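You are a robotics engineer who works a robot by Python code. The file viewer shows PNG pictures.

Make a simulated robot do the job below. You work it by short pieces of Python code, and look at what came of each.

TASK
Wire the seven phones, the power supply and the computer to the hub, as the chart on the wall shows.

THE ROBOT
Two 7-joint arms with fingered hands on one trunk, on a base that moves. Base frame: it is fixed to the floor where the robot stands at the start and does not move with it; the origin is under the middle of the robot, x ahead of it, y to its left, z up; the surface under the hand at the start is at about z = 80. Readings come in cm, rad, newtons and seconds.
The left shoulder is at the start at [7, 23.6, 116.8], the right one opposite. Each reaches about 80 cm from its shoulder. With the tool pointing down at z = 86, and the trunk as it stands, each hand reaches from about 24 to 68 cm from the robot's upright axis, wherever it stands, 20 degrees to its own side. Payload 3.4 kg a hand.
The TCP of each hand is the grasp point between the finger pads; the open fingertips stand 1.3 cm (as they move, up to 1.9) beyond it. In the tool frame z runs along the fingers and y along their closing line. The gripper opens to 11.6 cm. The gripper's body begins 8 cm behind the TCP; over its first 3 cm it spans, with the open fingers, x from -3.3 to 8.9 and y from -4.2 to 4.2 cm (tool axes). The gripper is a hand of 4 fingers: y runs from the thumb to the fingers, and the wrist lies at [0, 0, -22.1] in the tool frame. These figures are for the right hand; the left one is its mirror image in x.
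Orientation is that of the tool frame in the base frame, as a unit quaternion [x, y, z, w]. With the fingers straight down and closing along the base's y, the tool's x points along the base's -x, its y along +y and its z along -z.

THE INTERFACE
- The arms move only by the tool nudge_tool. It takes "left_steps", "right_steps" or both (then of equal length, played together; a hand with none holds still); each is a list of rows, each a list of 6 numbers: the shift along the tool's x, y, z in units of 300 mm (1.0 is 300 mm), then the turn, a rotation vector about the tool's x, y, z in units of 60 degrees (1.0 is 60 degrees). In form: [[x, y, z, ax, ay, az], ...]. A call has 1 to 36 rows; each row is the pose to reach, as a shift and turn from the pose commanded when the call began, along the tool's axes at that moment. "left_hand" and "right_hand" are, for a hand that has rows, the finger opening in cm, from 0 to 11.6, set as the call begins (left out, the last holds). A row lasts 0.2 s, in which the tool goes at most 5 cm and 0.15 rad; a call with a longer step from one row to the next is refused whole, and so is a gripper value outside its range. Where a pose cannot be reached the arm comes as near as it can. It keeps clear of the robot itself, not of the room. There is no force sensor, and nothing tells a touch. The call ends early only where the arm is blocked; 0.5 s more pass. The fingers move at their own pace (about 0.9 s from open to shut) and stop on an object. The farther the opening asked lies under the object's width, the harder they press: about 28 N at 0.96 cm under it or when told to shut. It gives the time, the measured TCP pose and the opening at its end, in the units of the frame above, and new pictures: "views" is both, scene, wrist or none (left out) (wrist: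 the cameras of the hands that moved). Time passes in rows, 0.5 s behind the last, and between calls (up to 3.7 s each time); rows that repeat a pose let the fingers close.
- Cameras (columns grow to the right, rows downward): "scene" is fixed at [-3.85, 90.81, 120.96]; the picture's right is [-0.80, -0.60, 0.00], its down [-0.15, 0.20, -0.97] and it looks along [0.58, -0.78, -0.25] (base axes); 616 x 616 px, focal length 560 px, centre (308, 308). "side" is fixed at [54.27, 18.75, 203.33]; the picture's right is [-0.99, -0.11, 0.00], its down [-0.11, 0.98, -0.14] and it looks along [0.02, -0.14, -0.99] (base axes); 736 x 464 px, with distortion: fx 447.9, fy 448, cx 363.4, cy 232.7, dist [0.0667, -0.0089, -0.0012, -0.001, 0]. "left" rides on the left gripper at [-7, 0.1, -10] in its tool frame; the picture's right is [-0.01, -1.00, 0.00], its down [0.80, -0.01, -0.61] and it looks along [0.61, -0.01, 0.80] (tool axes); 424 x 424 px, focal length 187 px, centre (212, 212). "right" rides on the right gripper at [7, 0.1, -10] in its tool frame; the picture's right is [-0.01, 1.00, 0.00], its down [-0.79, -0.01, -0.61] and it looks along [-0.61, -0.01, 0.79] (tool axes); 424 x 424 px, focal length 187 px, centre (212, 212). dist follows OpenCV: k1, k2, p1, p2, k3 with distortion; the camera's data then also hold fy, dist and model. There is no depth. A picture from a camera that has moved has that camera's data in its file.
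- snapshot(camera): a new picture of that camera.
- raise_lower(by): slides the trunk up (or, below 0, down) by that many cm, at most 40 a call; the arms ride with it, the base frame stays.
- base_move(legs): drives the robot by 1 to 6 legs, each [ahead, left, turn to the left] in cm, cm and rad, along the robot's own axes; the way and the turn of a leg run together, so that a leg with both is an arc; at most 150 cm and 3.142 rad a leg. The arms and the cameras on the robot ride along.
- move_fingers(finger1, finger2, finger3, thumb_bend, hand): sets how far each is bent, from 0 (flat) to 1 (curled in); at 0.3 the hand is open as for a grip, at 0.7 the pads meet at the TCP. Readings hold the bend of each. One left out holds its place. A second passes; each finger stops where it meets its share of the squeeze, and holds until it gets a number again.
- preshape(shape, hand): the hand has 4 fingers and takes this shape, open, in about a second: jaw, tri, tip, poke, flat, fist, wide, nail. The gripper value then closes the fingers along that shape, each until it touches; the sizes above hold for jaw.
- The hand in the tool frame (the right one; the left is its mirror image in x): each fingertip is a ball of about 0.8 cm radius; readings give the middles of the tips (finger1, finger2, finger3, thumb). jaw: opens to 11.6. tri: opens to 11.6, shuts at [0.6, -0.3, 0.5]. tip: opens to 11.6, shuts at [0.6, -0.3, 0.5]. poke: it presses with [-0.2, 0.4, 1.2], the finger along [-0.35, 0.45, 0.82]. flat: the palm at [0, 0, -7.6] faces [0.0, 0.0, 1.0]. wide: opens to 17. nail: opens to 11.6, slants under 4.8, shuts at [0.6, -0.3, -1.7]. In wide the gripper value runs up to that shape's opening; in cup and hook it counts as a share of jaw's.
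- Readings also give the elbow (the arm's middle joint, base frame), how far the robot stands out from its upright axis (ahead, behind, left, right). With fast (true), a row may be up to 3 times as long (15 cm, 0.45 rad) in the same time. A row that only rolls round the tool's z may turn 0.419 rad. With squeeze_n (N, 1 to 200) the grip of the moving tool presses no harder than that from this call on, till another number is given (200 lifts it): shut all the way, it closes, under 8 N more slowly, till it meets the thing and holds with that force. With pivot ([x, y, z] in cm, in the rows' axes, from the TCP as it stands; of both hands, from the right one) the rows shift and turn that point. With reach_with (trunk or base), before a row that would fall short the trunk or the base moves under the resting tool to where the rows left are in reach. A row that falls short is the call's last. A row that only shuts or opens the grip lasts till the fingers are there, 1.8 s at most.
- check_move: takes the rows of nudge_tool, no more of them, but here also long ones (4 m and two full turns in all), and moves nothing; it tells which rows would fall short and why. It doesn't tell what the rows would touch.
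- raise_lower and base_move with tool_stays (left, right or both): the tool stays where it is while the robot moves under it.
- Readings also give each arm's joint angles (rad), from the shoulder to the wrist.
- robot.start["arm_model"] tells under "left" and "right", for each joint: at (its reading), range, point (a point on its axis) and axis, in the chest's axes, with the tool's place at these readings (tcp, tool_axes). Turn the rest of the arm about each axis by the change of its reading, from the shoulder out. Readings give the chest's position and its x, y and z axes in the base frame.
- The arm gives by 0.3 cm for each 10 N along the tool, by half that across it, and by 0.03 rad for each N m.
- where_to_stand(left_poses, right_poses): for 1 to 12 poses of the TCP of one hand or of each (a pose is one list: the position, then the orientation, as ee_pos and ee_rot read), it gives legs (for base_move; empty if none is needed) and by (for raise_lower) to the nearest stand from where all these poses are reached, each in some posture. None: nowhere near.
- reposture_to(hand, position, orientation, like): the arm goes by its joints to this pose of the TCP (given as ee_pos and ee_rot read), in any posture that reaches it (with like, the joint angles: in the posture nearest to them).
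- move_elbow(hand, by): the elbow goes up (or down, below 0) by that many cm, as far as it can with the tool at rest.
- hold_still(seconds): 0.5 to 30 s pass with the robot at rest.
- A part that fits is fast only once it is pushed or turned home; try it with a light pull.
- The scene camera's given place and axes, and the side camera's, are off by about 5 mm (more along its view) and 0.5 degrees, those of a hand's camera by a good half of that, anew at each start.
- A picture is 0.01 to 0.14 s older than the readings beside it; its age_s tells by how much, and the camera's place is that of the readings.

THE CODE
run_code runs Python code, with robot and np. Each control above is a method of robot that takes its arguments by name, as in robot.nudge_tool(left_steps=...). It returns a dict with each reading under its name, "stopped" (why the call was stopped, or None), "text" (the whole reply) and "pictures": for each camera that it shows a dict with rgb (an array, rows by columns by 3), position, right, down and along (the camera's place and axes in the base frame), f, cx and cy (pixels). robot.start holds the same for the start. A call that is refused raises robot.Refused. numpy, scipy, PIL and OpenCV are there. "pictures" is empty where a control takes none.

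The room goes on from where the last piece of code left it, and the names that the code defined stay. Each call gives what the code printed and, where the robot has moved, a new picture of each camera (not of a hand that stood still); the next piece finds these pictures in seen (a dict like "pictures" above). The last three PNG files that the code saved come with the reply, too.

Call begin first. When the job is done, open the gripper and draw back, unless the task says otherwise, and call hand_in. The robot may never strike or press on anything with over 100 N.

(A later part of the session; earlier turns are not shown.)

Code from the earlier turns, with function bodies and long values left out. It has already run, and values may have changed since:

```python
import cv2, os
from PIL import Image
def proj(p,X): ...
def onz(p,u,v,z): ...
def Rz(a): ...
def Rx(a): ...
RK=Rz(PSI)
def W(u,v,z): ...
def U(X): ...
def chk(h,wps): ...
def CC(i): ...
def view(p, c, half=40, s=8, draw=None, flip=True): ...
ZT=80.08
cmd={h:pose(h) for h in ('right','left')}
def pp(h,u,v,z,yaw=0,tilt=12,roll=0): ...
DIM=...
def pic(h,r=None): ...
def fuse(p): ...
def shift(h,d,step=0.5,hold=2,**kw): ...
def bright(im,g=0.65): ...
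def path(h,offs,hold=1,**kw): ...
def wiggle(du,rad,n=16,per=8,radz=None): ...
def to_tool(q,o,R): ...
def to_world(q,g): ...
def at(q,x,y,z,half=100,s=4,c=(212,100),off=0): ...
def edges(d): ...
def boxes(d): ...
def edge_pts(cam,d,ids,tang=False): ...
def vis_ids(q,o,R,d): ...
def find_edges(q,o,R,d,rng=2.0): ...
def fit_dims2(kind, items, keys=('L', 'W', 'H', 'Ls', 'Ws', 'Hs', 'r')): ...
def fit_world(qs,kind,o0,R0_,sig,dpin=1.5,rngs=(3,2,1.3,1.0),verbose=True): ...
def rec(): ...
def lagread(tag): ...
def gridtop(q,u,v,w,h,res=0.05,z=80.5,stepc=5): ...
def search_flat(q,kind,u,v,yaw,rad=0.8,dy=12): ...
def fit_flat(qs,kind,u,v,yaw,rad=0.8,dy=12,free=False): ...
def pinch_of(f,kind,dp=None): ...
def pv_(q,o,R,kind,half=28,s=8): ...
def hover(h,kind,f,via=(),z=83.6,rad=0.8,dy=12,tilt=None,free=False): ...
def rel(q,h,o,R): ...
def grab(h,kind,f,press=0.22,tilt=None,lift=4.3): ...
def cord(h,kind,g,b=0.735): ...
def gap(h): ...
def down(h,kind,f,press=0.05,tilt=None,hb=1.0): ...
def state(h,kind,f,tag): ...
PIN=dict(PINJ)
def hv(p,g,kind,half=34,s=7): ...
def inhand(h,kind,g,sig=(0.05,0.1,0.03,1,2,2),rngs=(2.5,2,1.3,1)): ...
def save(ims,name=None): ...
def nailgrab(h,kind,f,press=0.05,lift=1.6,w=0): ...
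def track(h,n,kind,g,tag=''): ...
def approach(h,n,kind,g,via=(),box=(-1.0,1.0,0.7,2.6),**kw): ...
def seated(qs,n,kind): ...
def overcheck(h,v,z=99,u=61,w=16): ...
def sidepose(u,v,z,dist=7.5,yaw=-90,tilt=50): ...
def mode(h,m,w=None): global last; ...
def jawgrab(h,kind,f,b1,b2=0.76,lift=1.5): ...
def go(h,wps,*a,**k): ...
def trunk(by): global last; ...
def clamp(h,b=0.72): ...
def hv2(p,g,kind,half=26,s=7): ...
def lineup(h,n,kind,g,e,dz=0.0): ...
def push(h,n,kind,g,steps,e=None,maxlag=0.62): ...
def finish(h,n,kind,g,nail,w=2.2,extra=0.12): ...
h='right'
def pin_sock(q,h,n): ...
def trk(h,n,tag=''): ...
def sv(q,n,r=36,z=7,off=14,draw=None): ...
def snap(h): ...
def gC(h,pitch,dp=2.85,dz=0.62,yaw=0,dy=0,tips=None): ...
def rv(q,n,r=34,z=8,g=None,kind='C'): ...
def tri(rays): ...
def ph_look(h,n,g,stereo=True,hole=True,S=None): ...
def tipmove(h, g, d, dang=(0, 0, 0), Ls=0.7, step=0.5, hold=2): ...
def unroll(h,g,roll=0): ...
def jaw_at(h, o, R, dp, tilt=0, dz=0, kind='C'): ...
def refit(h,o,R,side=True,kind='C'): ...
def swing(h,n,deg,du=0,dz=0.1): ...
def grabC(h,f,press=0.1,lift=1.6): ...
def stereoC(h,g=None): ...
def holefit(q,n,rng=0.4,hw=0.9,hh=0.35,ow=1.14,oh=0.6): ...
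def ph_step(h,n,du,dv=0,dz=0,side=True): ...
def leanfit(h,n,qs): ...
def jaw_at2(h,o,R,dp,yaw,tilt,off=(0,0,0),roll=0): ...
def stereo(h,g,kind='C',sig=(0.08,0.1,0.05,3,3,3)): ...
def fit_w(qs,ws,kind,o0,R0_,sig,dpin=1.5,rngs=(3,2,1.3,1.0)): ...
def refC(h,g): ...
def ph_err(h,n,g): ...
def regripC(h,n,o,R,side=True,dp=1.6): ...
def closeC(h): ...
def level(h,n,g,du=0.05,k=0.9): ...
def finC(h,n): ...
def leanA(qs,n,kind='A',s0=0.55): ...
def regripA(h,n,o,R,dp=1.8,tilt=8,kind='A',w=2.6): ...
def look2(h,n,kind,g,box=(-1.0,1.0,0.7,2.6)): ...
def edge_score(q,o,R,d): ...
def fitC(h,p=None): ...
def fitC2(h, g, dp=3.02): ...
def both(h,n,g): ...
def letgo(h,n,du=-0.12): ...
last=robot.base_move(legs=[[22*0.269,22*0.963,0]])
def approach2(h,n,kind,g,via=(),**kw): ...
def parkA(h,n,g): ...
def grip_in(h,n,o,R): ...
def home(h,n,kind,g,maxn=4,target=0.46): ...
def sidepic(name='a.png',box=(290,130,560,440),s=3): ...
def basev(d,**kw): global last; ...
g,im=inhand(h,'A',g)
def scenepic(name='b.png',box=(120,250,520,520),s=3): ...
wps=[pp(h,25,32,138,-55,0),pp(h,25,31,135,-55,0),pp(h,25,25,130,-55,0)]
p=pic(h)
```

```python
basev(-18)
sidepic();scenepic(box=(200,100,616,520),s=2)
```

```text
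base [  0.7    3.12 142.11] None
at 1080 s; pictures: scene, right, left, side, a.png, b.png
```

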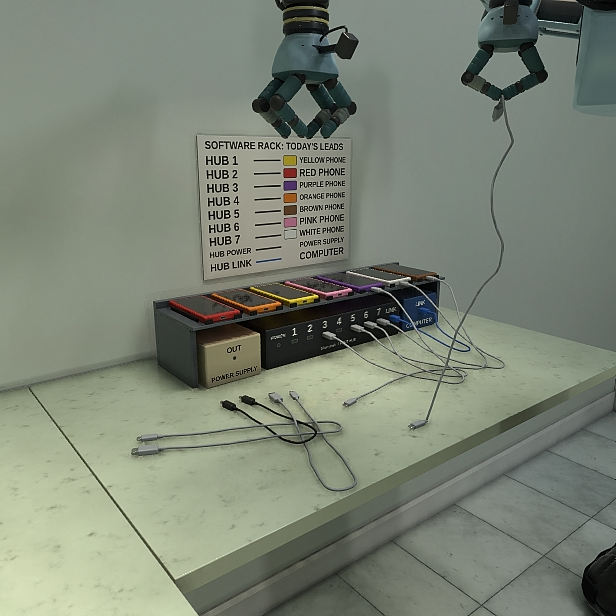

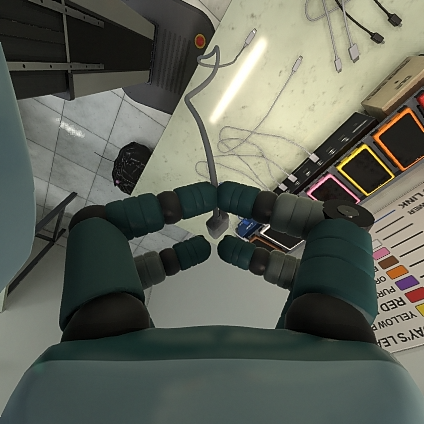

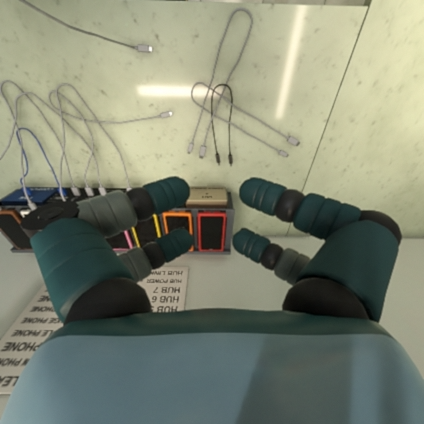

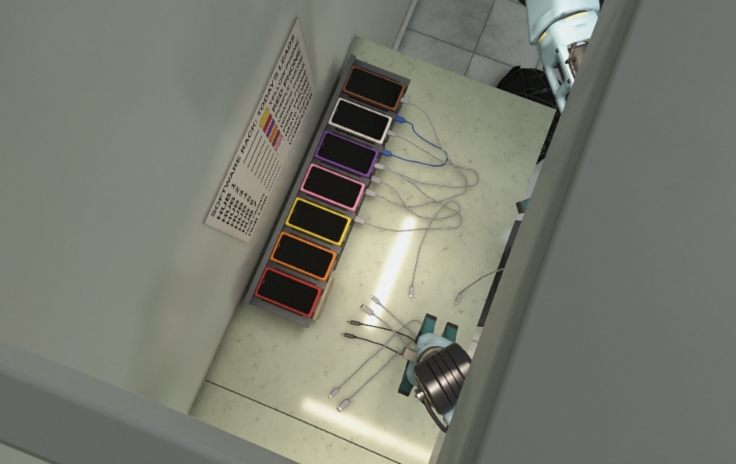

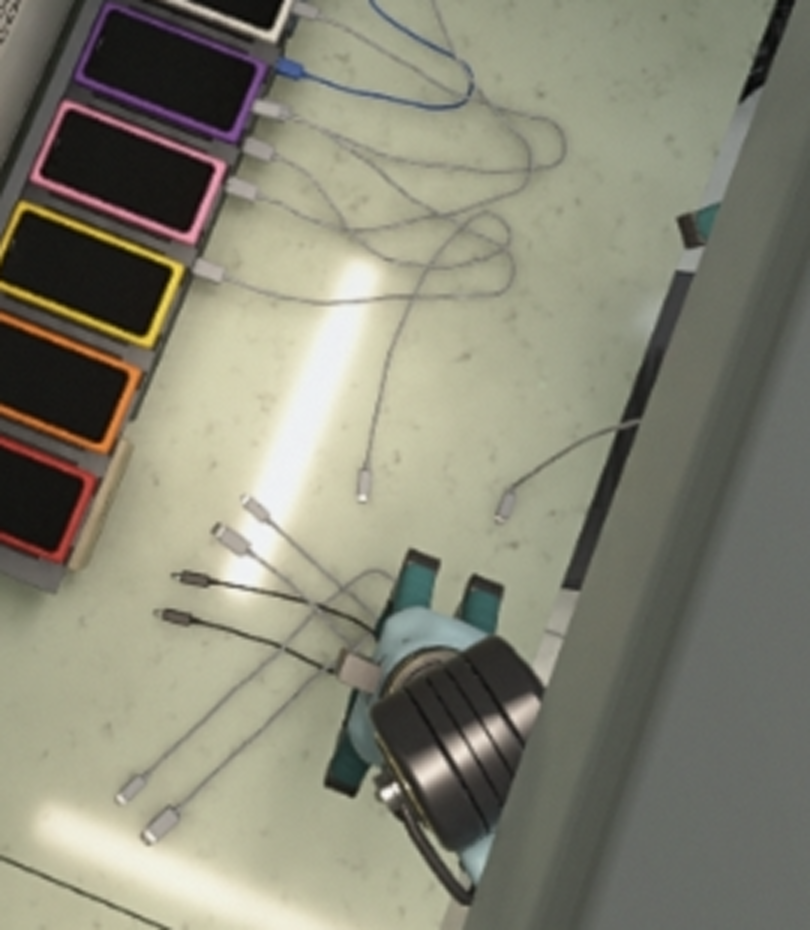

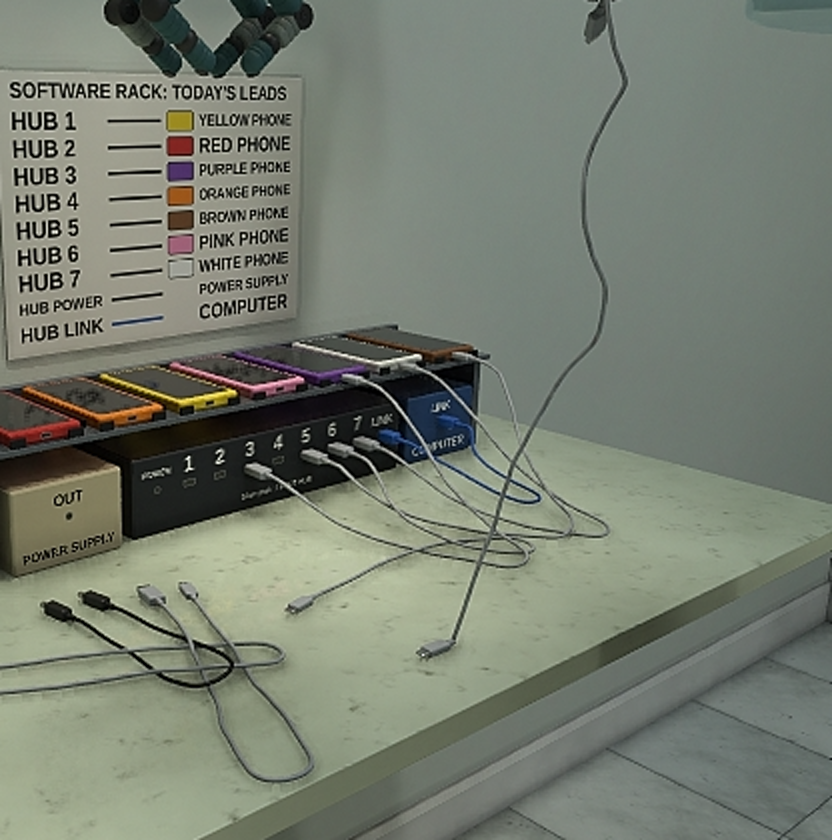

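```python
a=U(cmd[h][0]+cmd[h][1]@PIN[h]);print(a)
wps=[pp(h,30,6,126,-45,0)]
print(chk(h,wps));go(h,wps,step=0.8)
trunk(-20)
wps=[pp(h,36,8,99,-20,0),pp(h,46,17,92,0,0),pp(h,50.3,21,88.5,0,0)]
c_=chk(h,wps);print(c_)
if 'every row' in c_: go(h,wps,step=0.9,astep=0.08)
sidepic();scenepic()
p=pic(h);save([bright(view(p,(212,225),50,6),.7)])
```

```text
[ 25.114   6.484 130.013]
every row is in reach
right fingertips at the last pose, as now bent (base frame): [[29.3, 1.6, 125.9], [31.5, -1.6, 126.3], [29.7, -2.5, 126.2], [28.3, 1.0, 125.9]]
right pinch [ 29.917   6.234 125.904] err [-0.078  0.221 -0.11 ] deg [-0.5  -0.11 -0.07]
trunk [-72.9, 21.1] [1.42, 3.08, 122.11] None
every row is in reach
right fingertips at the last pose, as now bent (base frame): [[50.8, 8.5, 88.5], [54.5, 7.8, 88.8], [54.0, 5.9, 88.8], [50.5, 7.4, 88.5]]
Traceback (most recent call last):
  File "code215", line 7, in <module>
    if 'every row' in c_: go(h,wps,step=0.9,astep=0.08)
                          ~~^^^^^^^^^^^^^^^^^^^^^^^^^^^
  File "code78", line 4, in go
    r=_go(h,wps,*a,**k)
  File "code20", line 13, in go
    assert len(rows)<=36,len(rows)
           ^^^^^^^^^^^^^
AssertionError: 38
at 1085 s; pictures: scene, right, left, side
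```

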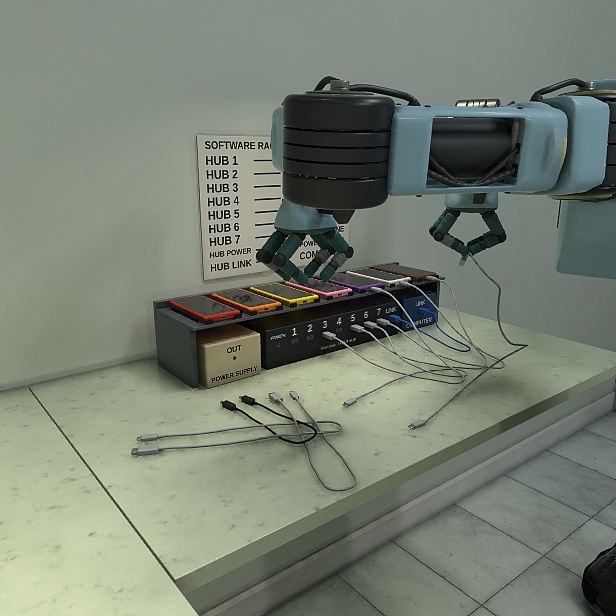

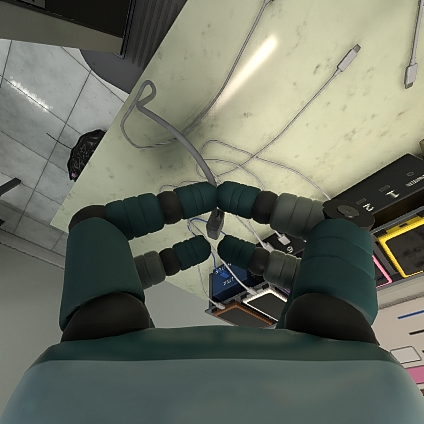

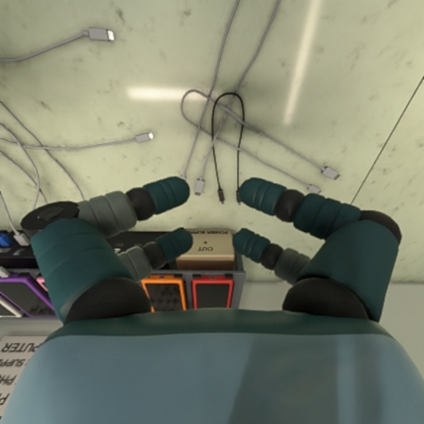

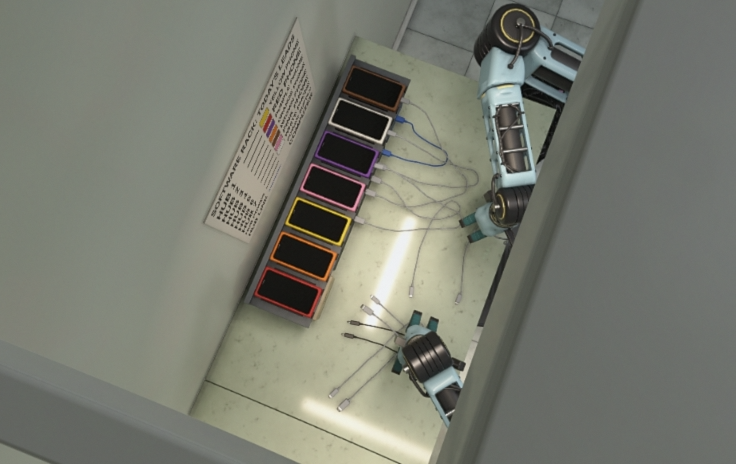

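```python
L='left'
w2=[pp(L,32,50,104,0,0)];print(chk(L,w2));go(L,w2,step=2)
go(h,wps[:2],step=0.9,astep=0.08);go(h,wps[2:],step=0.7)
sidepic();scenepic()
p=pic(h);save([bright(view(p,(212,225),50,6),.7)])
```

```text
every row is in reach
left fingertips at the last pose, as now bent (base frame): [[40.2, 38.6, 103.9], [43.9, 37.6, 103.9], [44.9, 41.4, 103.9], [41.3, 42.5, 103.9]]
left pinch [ 32.26   49.879 103.818] err [ 0.267 -0.127 -0.19 ] deg [ 0.03 -0.23  0.2 ]
right pinch [46.146 17.105 91.946] err [ 0.142  0.097 -0.05 ] deg [0.1  0.13 0.31]
right pinch [50.375 21.182 88.616] err [0.071 0.175 0.12 ] deg [0.1  0.13 0.31]
at 1096 s; pictures: scene, right, left, side, a.png, b.png, p5.png
```

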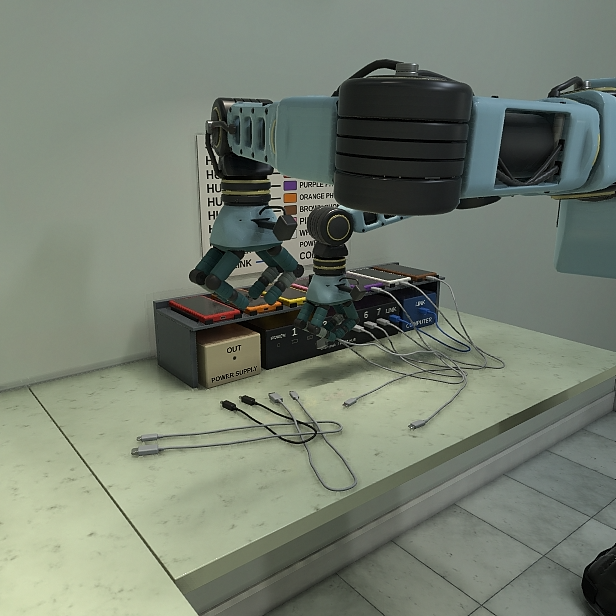

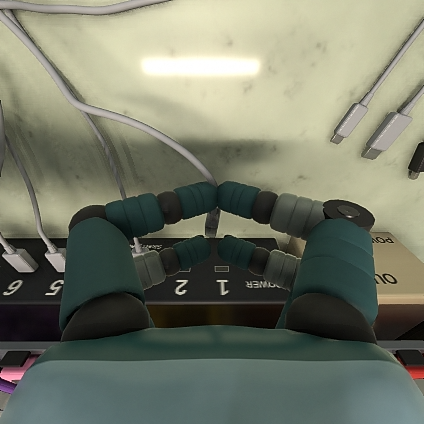

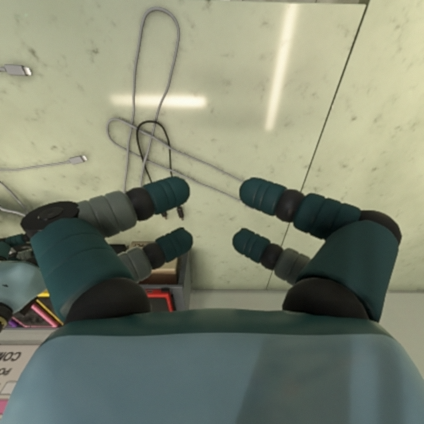

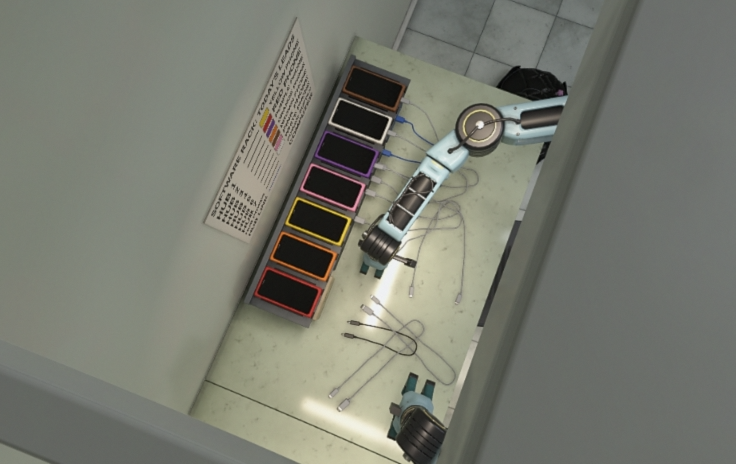

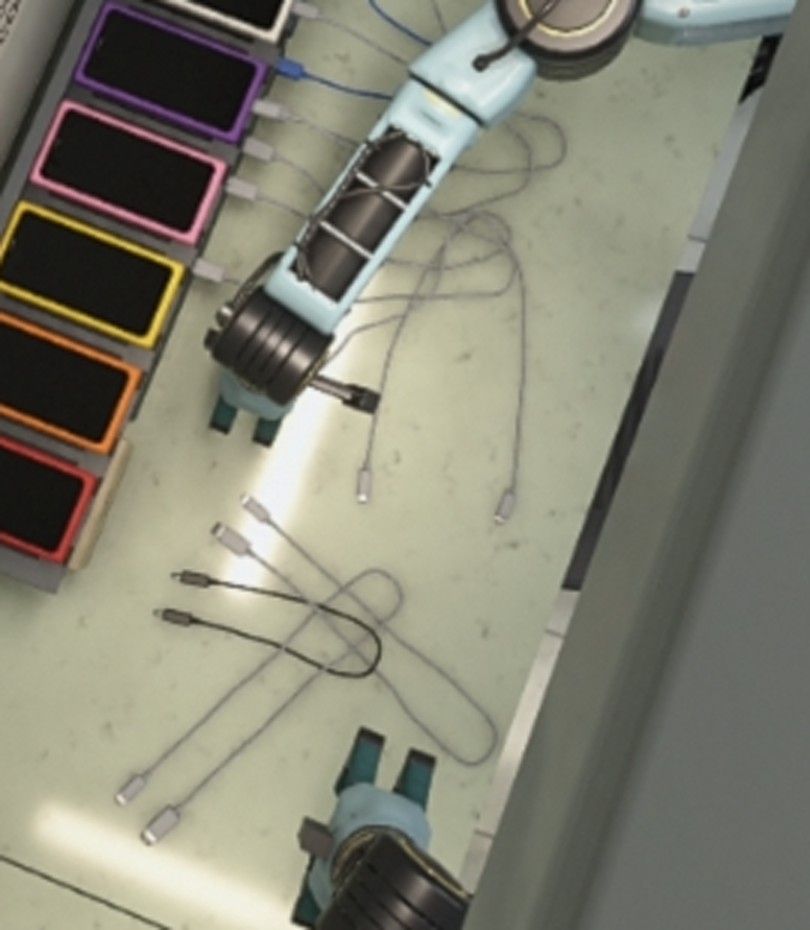

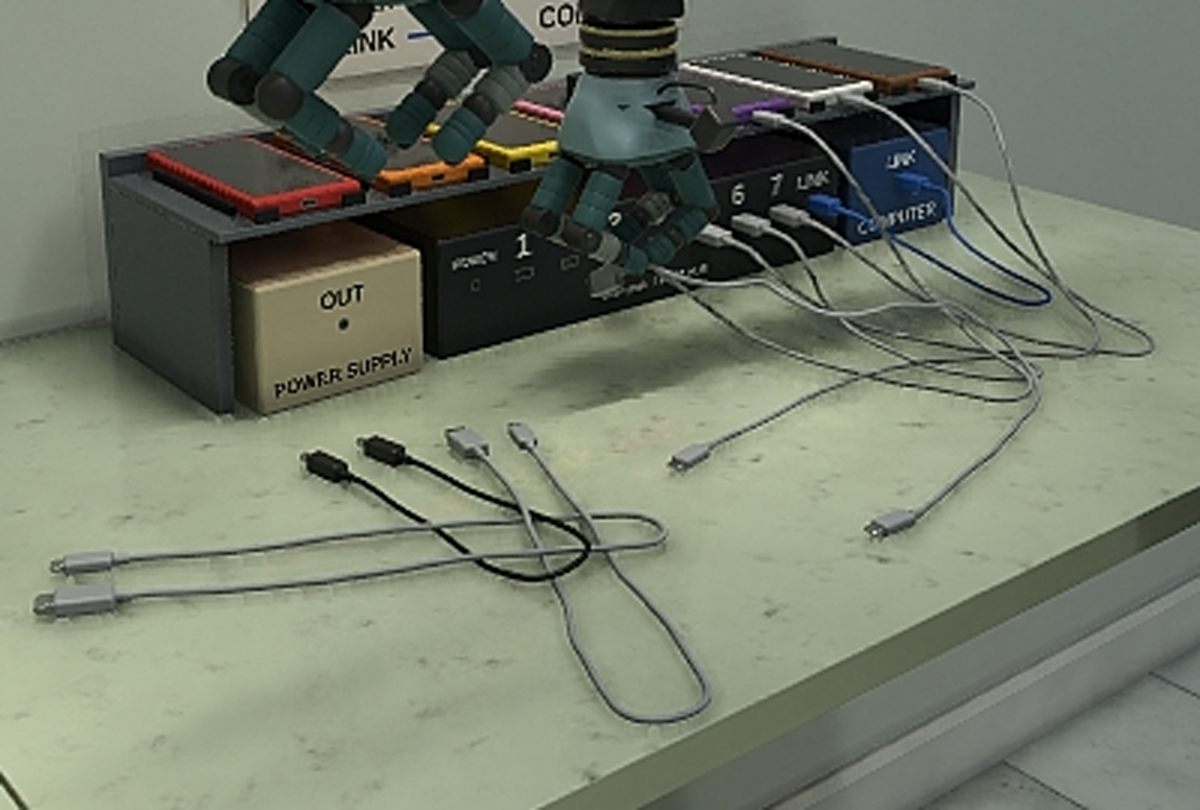

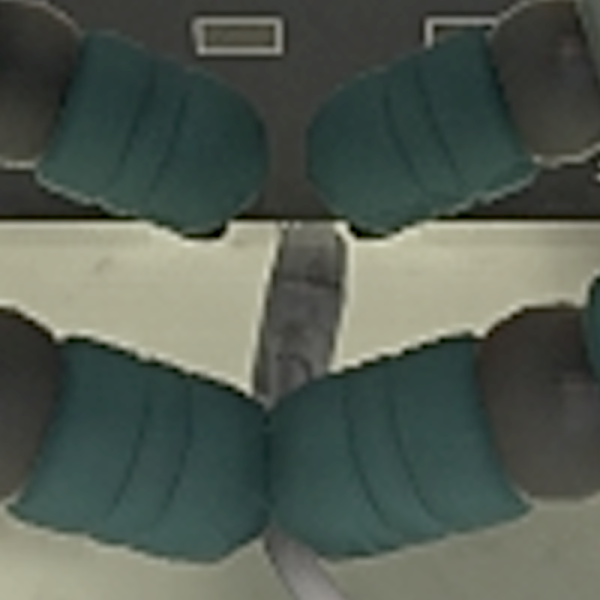

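```python
go(h,[pp(h,49,22,85,15,0),pp(h,47.5,21.5,83.2,20,0),pp(h,47.3,20.5,82.6,20,0)],step=0.5,astep=0.06)
p=pic(h);ims=[bright(view(p,(212,225),50,6),.7)]
shift(h,[0,0,0],w=2.6,hold=6)
p=pic(h);ims.append(bright(view(p,(212,225),50,6),.7))
shift(h,[0,0,2.0],step=0.8)
p=pic(h);ims.append(bright(view(p,(212,225),50,6),.7));save(ims)
Image.fromarray(gridtop(fuse(p),44,20,20,16,0.03)).save('a.png')
```

```text
right pinch [47.256 20.82  82.52 ] err [-0.044  0.321 -0.08 ] deg [0.22 0.07 0.19]
at 1103 s; pictures: scene, right, side, p6.png, a.png
```

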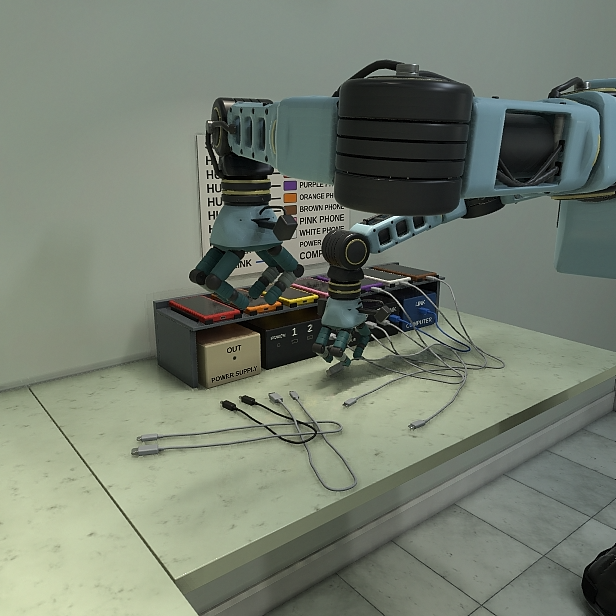

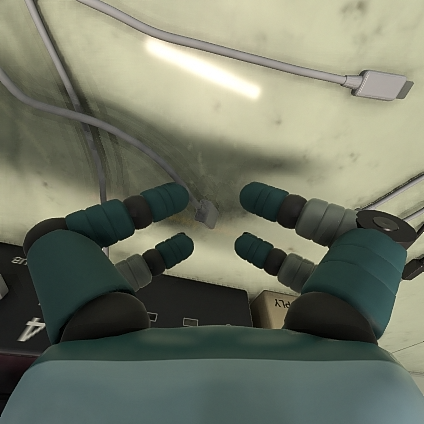

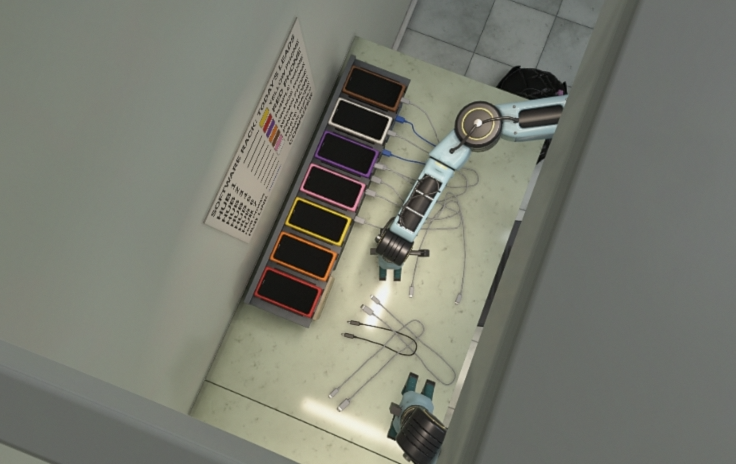

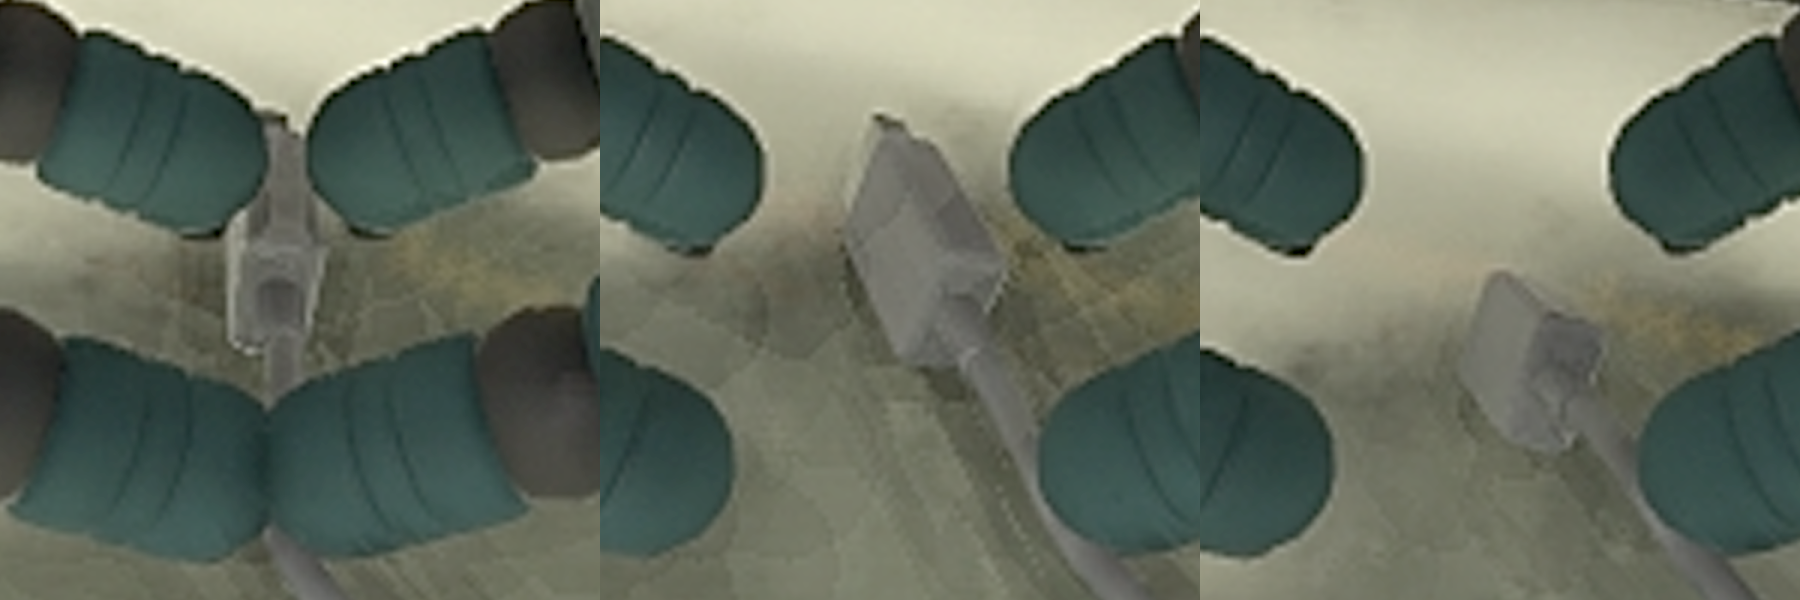

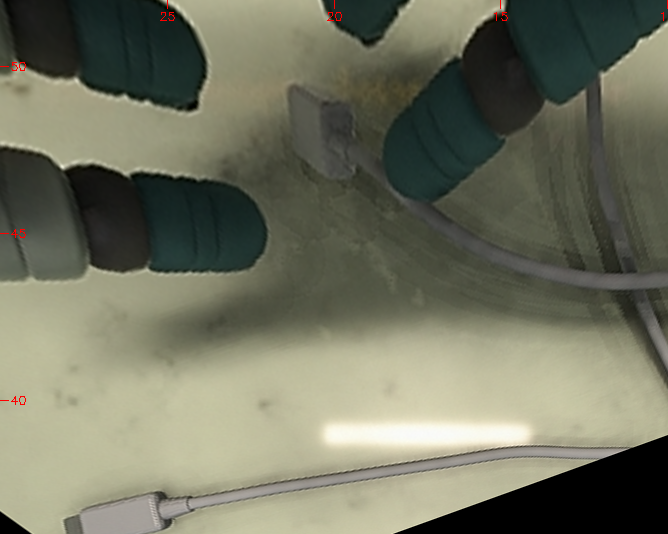

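```python
go(h,[pp(h,47.5,19.5,86,35,0),pp(h,46,19,90,40,0)],step=0.8,astep=0.08)
p=pic(h);q=fuse(p);save([bright(view(q,proj(q,W(47,20.5,81))[0],40,8),.7)])
scenepic(box=(260,300,480,440),s=5)
```

```text
right pinch [46.008 19.056 90.008] err [0.007 0.07  0.   ] deg [ 0.21 -0.15 -0.27]
at 1106 s; pictures: scene, right, side, p0.png, b.png
```

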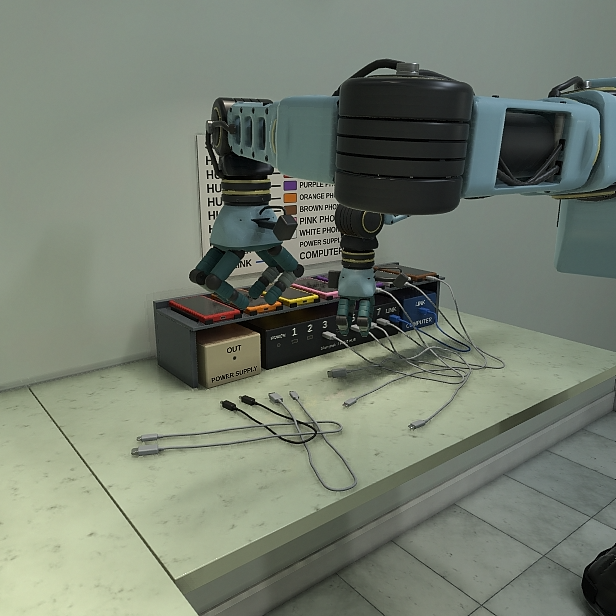

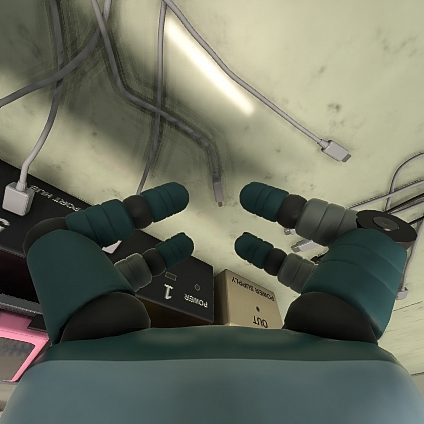

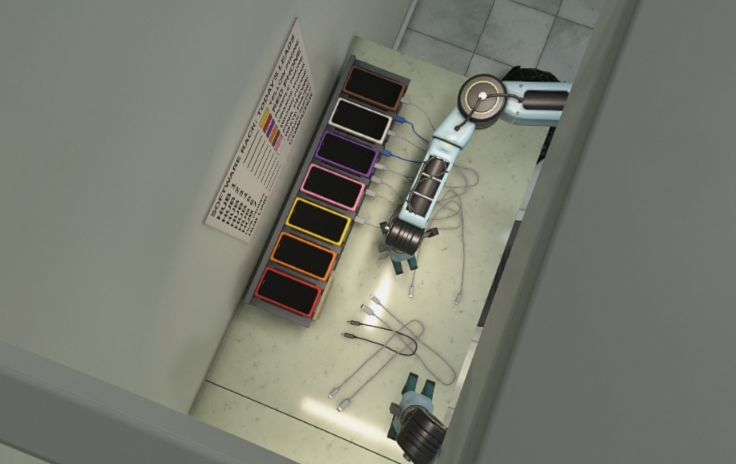

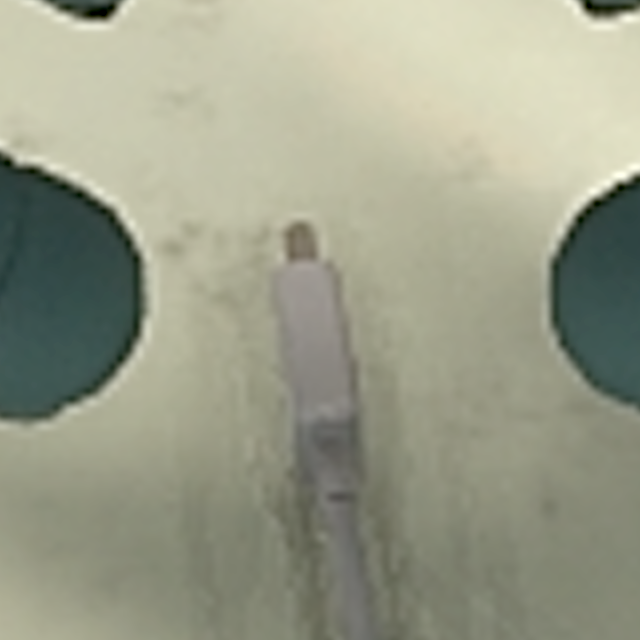

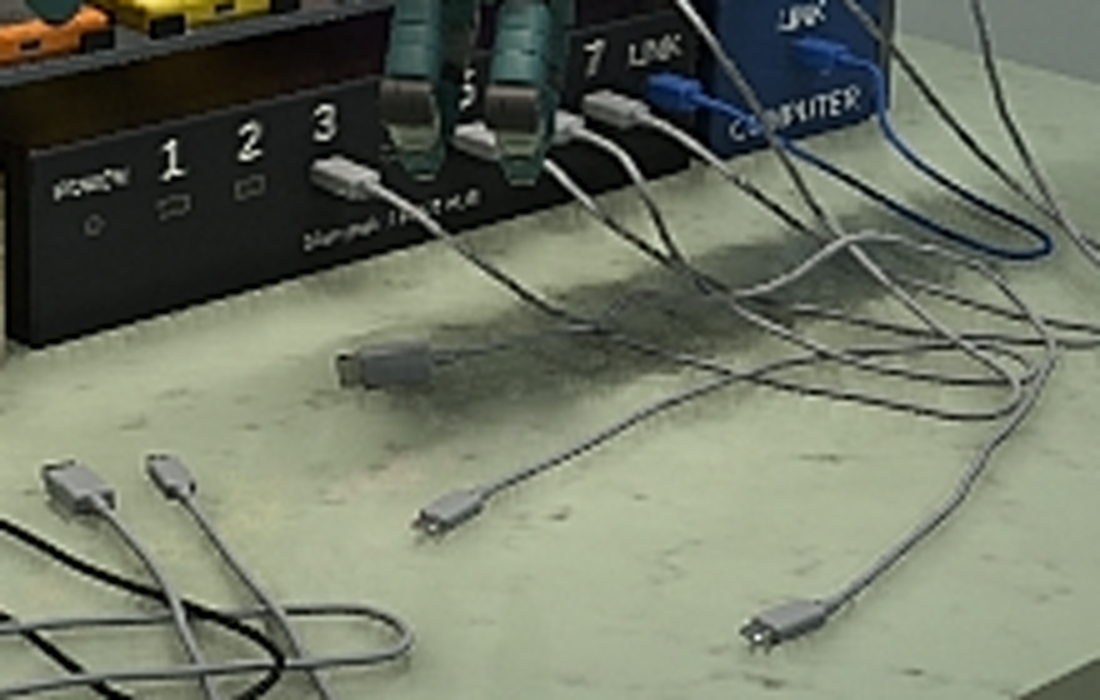

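```python
d=DIM['A']
c=proj(q,W(47,20.5,81))[0]
# top front edge of the body in the picture
px=c+np.array([40,40])-np.array([305,265])/8
X=onz(q,px[0],px[1],ZT+1.5);print(U(X))
px=c+np.array([40,40])-np.array([328,412])/8
X2=onz(q,px[0],px[1],ZT+1.5);print(U(X2));dd=U(X)-U(X2);yaw=np.degrees(np.arctan2(dd[1],dd[0]));print(yaw)
f=np.array([U(X)[0],U(X)[1],yaw])
go(h,[pp(h,*pinch_of(f,'A',1.4),85,yaw,0),pp(h,*pinch_of(f,'A',1.4),83.5,yaw,0)],step=1.0,astep=0.08)
q=fuse(pic(h));o,R=fit_world([q],'A',W(f[0],f[1],ZT+0.77),RK@Rz(np.radians(yaw))@Rx(np.pi/2),(0.3,0.02,0.3,5,4,2),rngs=(3,2,1.3,1));print(U(o),rel(q,h,o,R))
save([pv_(q,o,R,'A',40,7)])
```

```text
[47.264 20.969 81.58 ]
[45.761 19.293 81.58 ]
48.11308383200961
right pinch [46.359 20.138 83.577] err [0.025 0.212 0.08 ] deg [0.04 0.16 0.01]
fit: shift [ 0.268 -0.004 -0.047] roll,pitch,yaw [ 0.6 -0.8  0.1] n [72] med px 0.2
[47.424 21.185 80.848] [-1.457  2.683 -0.098]
at 1108 s; pictures: scene, right, side, p1.png
```

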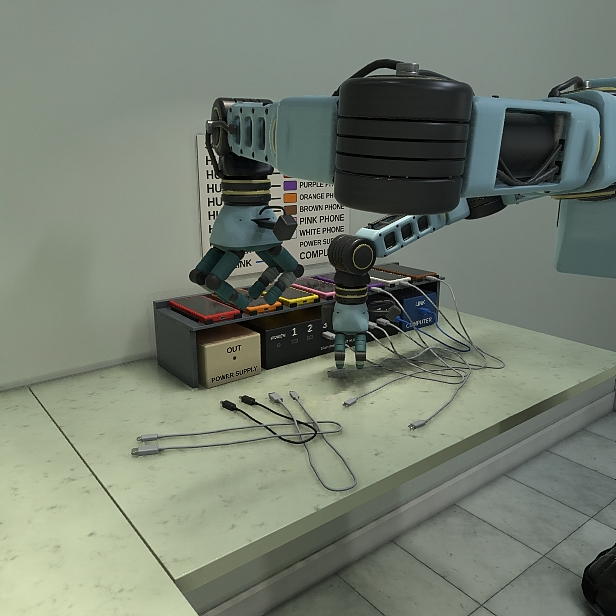

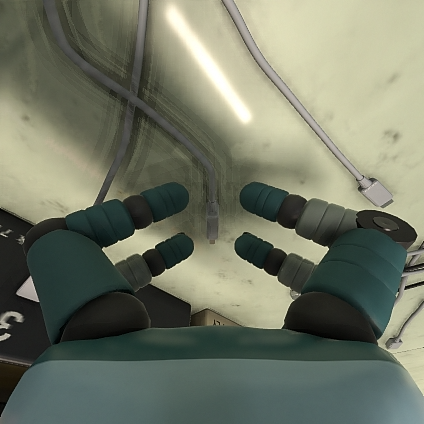

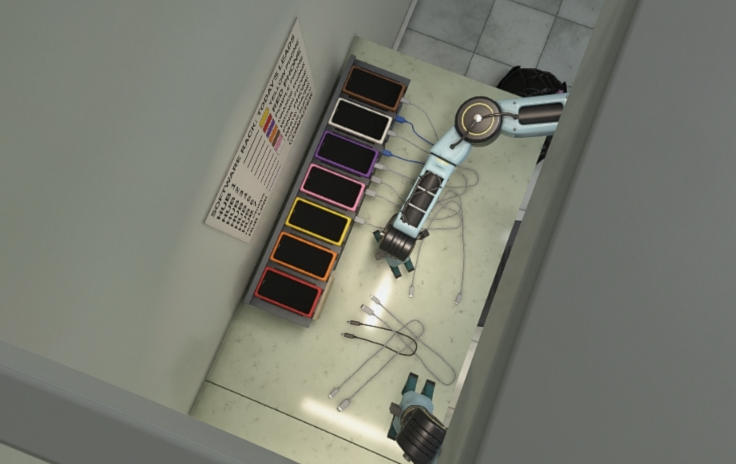

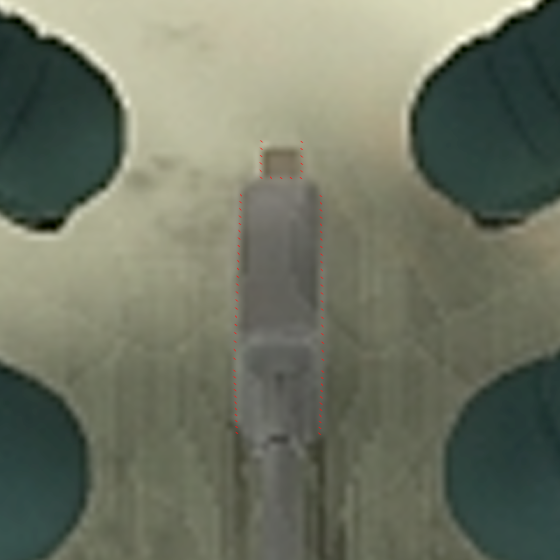

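```python
a=np.radians(48);side_=np.array([np.sin(a),-np.cos(a),0])
shift(h,[0,0,-1.6]);ims=[]
for k in range(2):
    shift(h,side_*(1.6,0.8)[k],step=0.3);p=pic(h);ims.append(bright(view(p,(212,235),45,6),.7))
shift(h,-side_*1.2+[0,0,1.3]);p=pic(h);ims.append(bright(view(p,(212,235),45,6),.7));save(ims)
```

```text
at 1114 s; pictures: scene, right, side, p2.png
```

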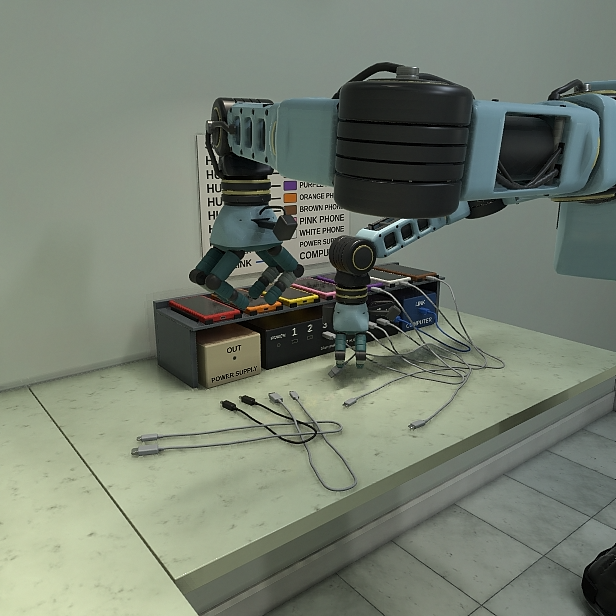

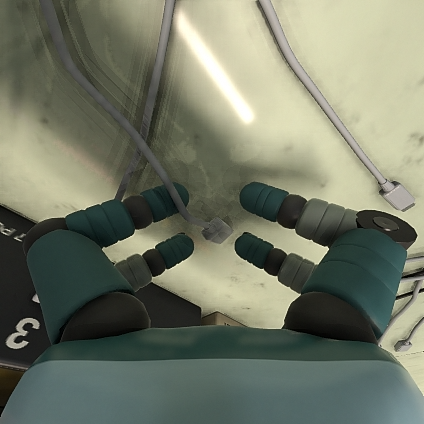

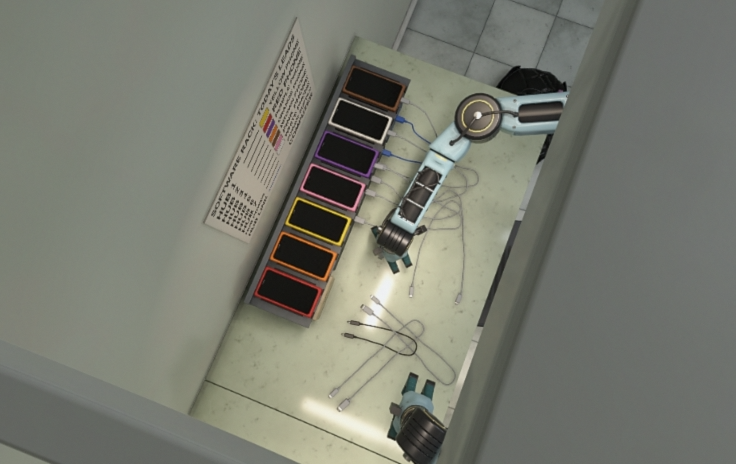

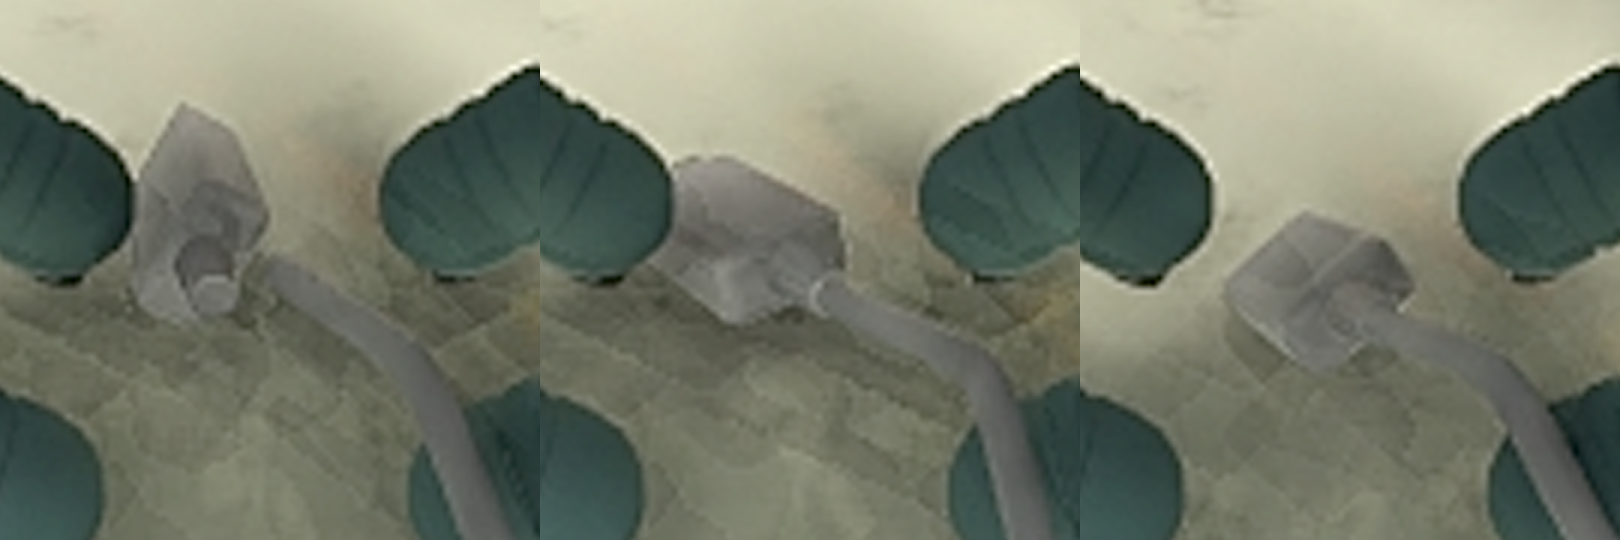

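```python
ims=[];ims2=[]
for k in range(4):
    last=robot.hold_still(seconds=0.5);p=snap(h);ims.append(bright(view(p,(200,170),110,2),.7))
    sd=robot.snapshot(camera='scene')['pictures']['scene'];ims2.append(cv2.resize(sd['rgb'][320:420,310:490],None,fx=2.44,fy=2.44,interpolation=cv2.INTER_CUBIC))
save(ims);save(ims2)
```

```text
at 1116 s; pictures: scene, side, p3.png, p4.png
```

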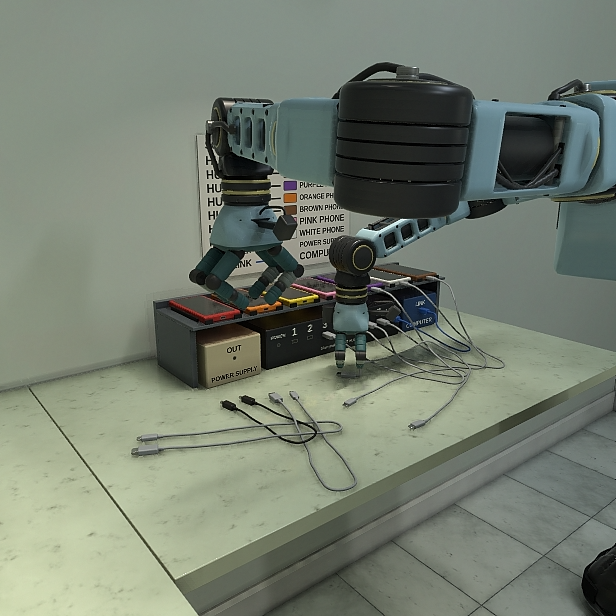

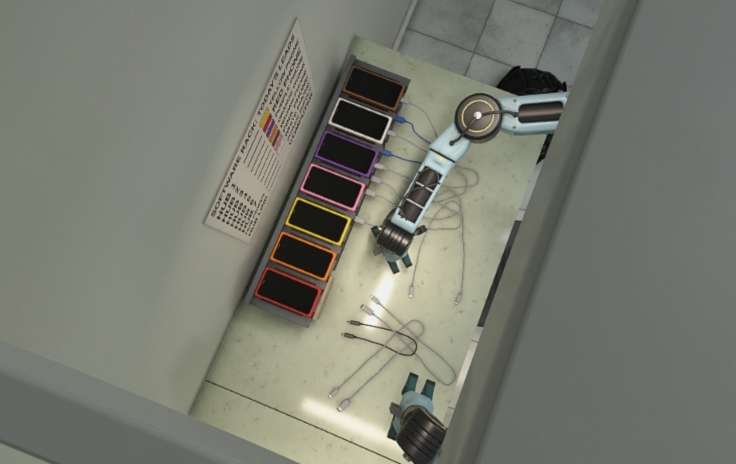

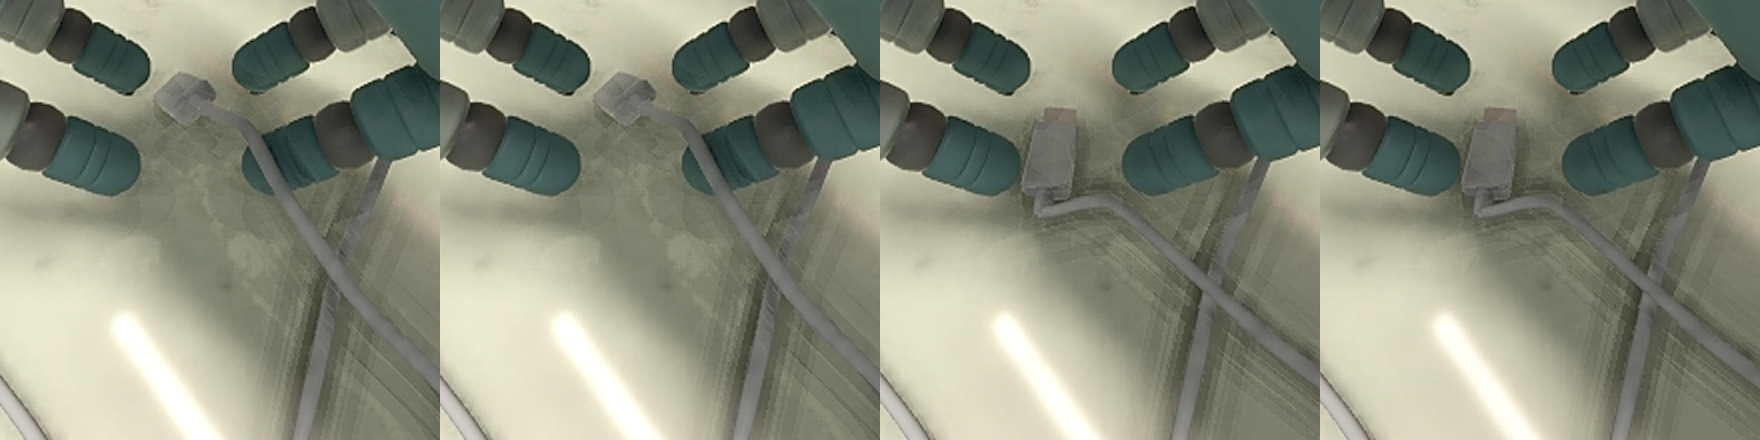

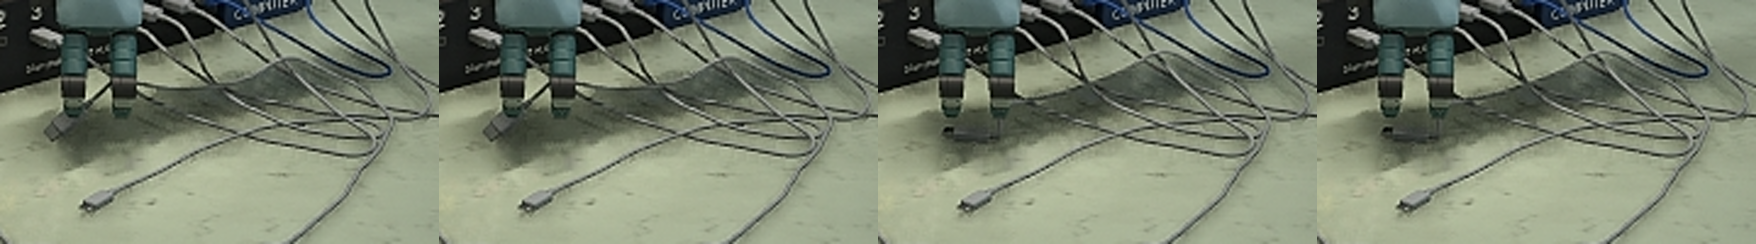

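```python
go(h,[pp(h,46.5,20.5,87,45,0),pp(h,44,20,93,40,0)],step=1.0,astep=0.08)
p=pic(h);q=fuse(p);save([bright(view(q,proj(q,W(40,13,81))[0],110,4),.7)])
scenepic(box=(300,320,500,440),s=6)
```

```text
right pinch [43.892 19.955 92.998] err [-0.099 -0.044 -0.01 ] deg [ 0.21 -0.15  0.2 ]
at 1119 s; pictures: scene, right, side, p5.png, b.png
```

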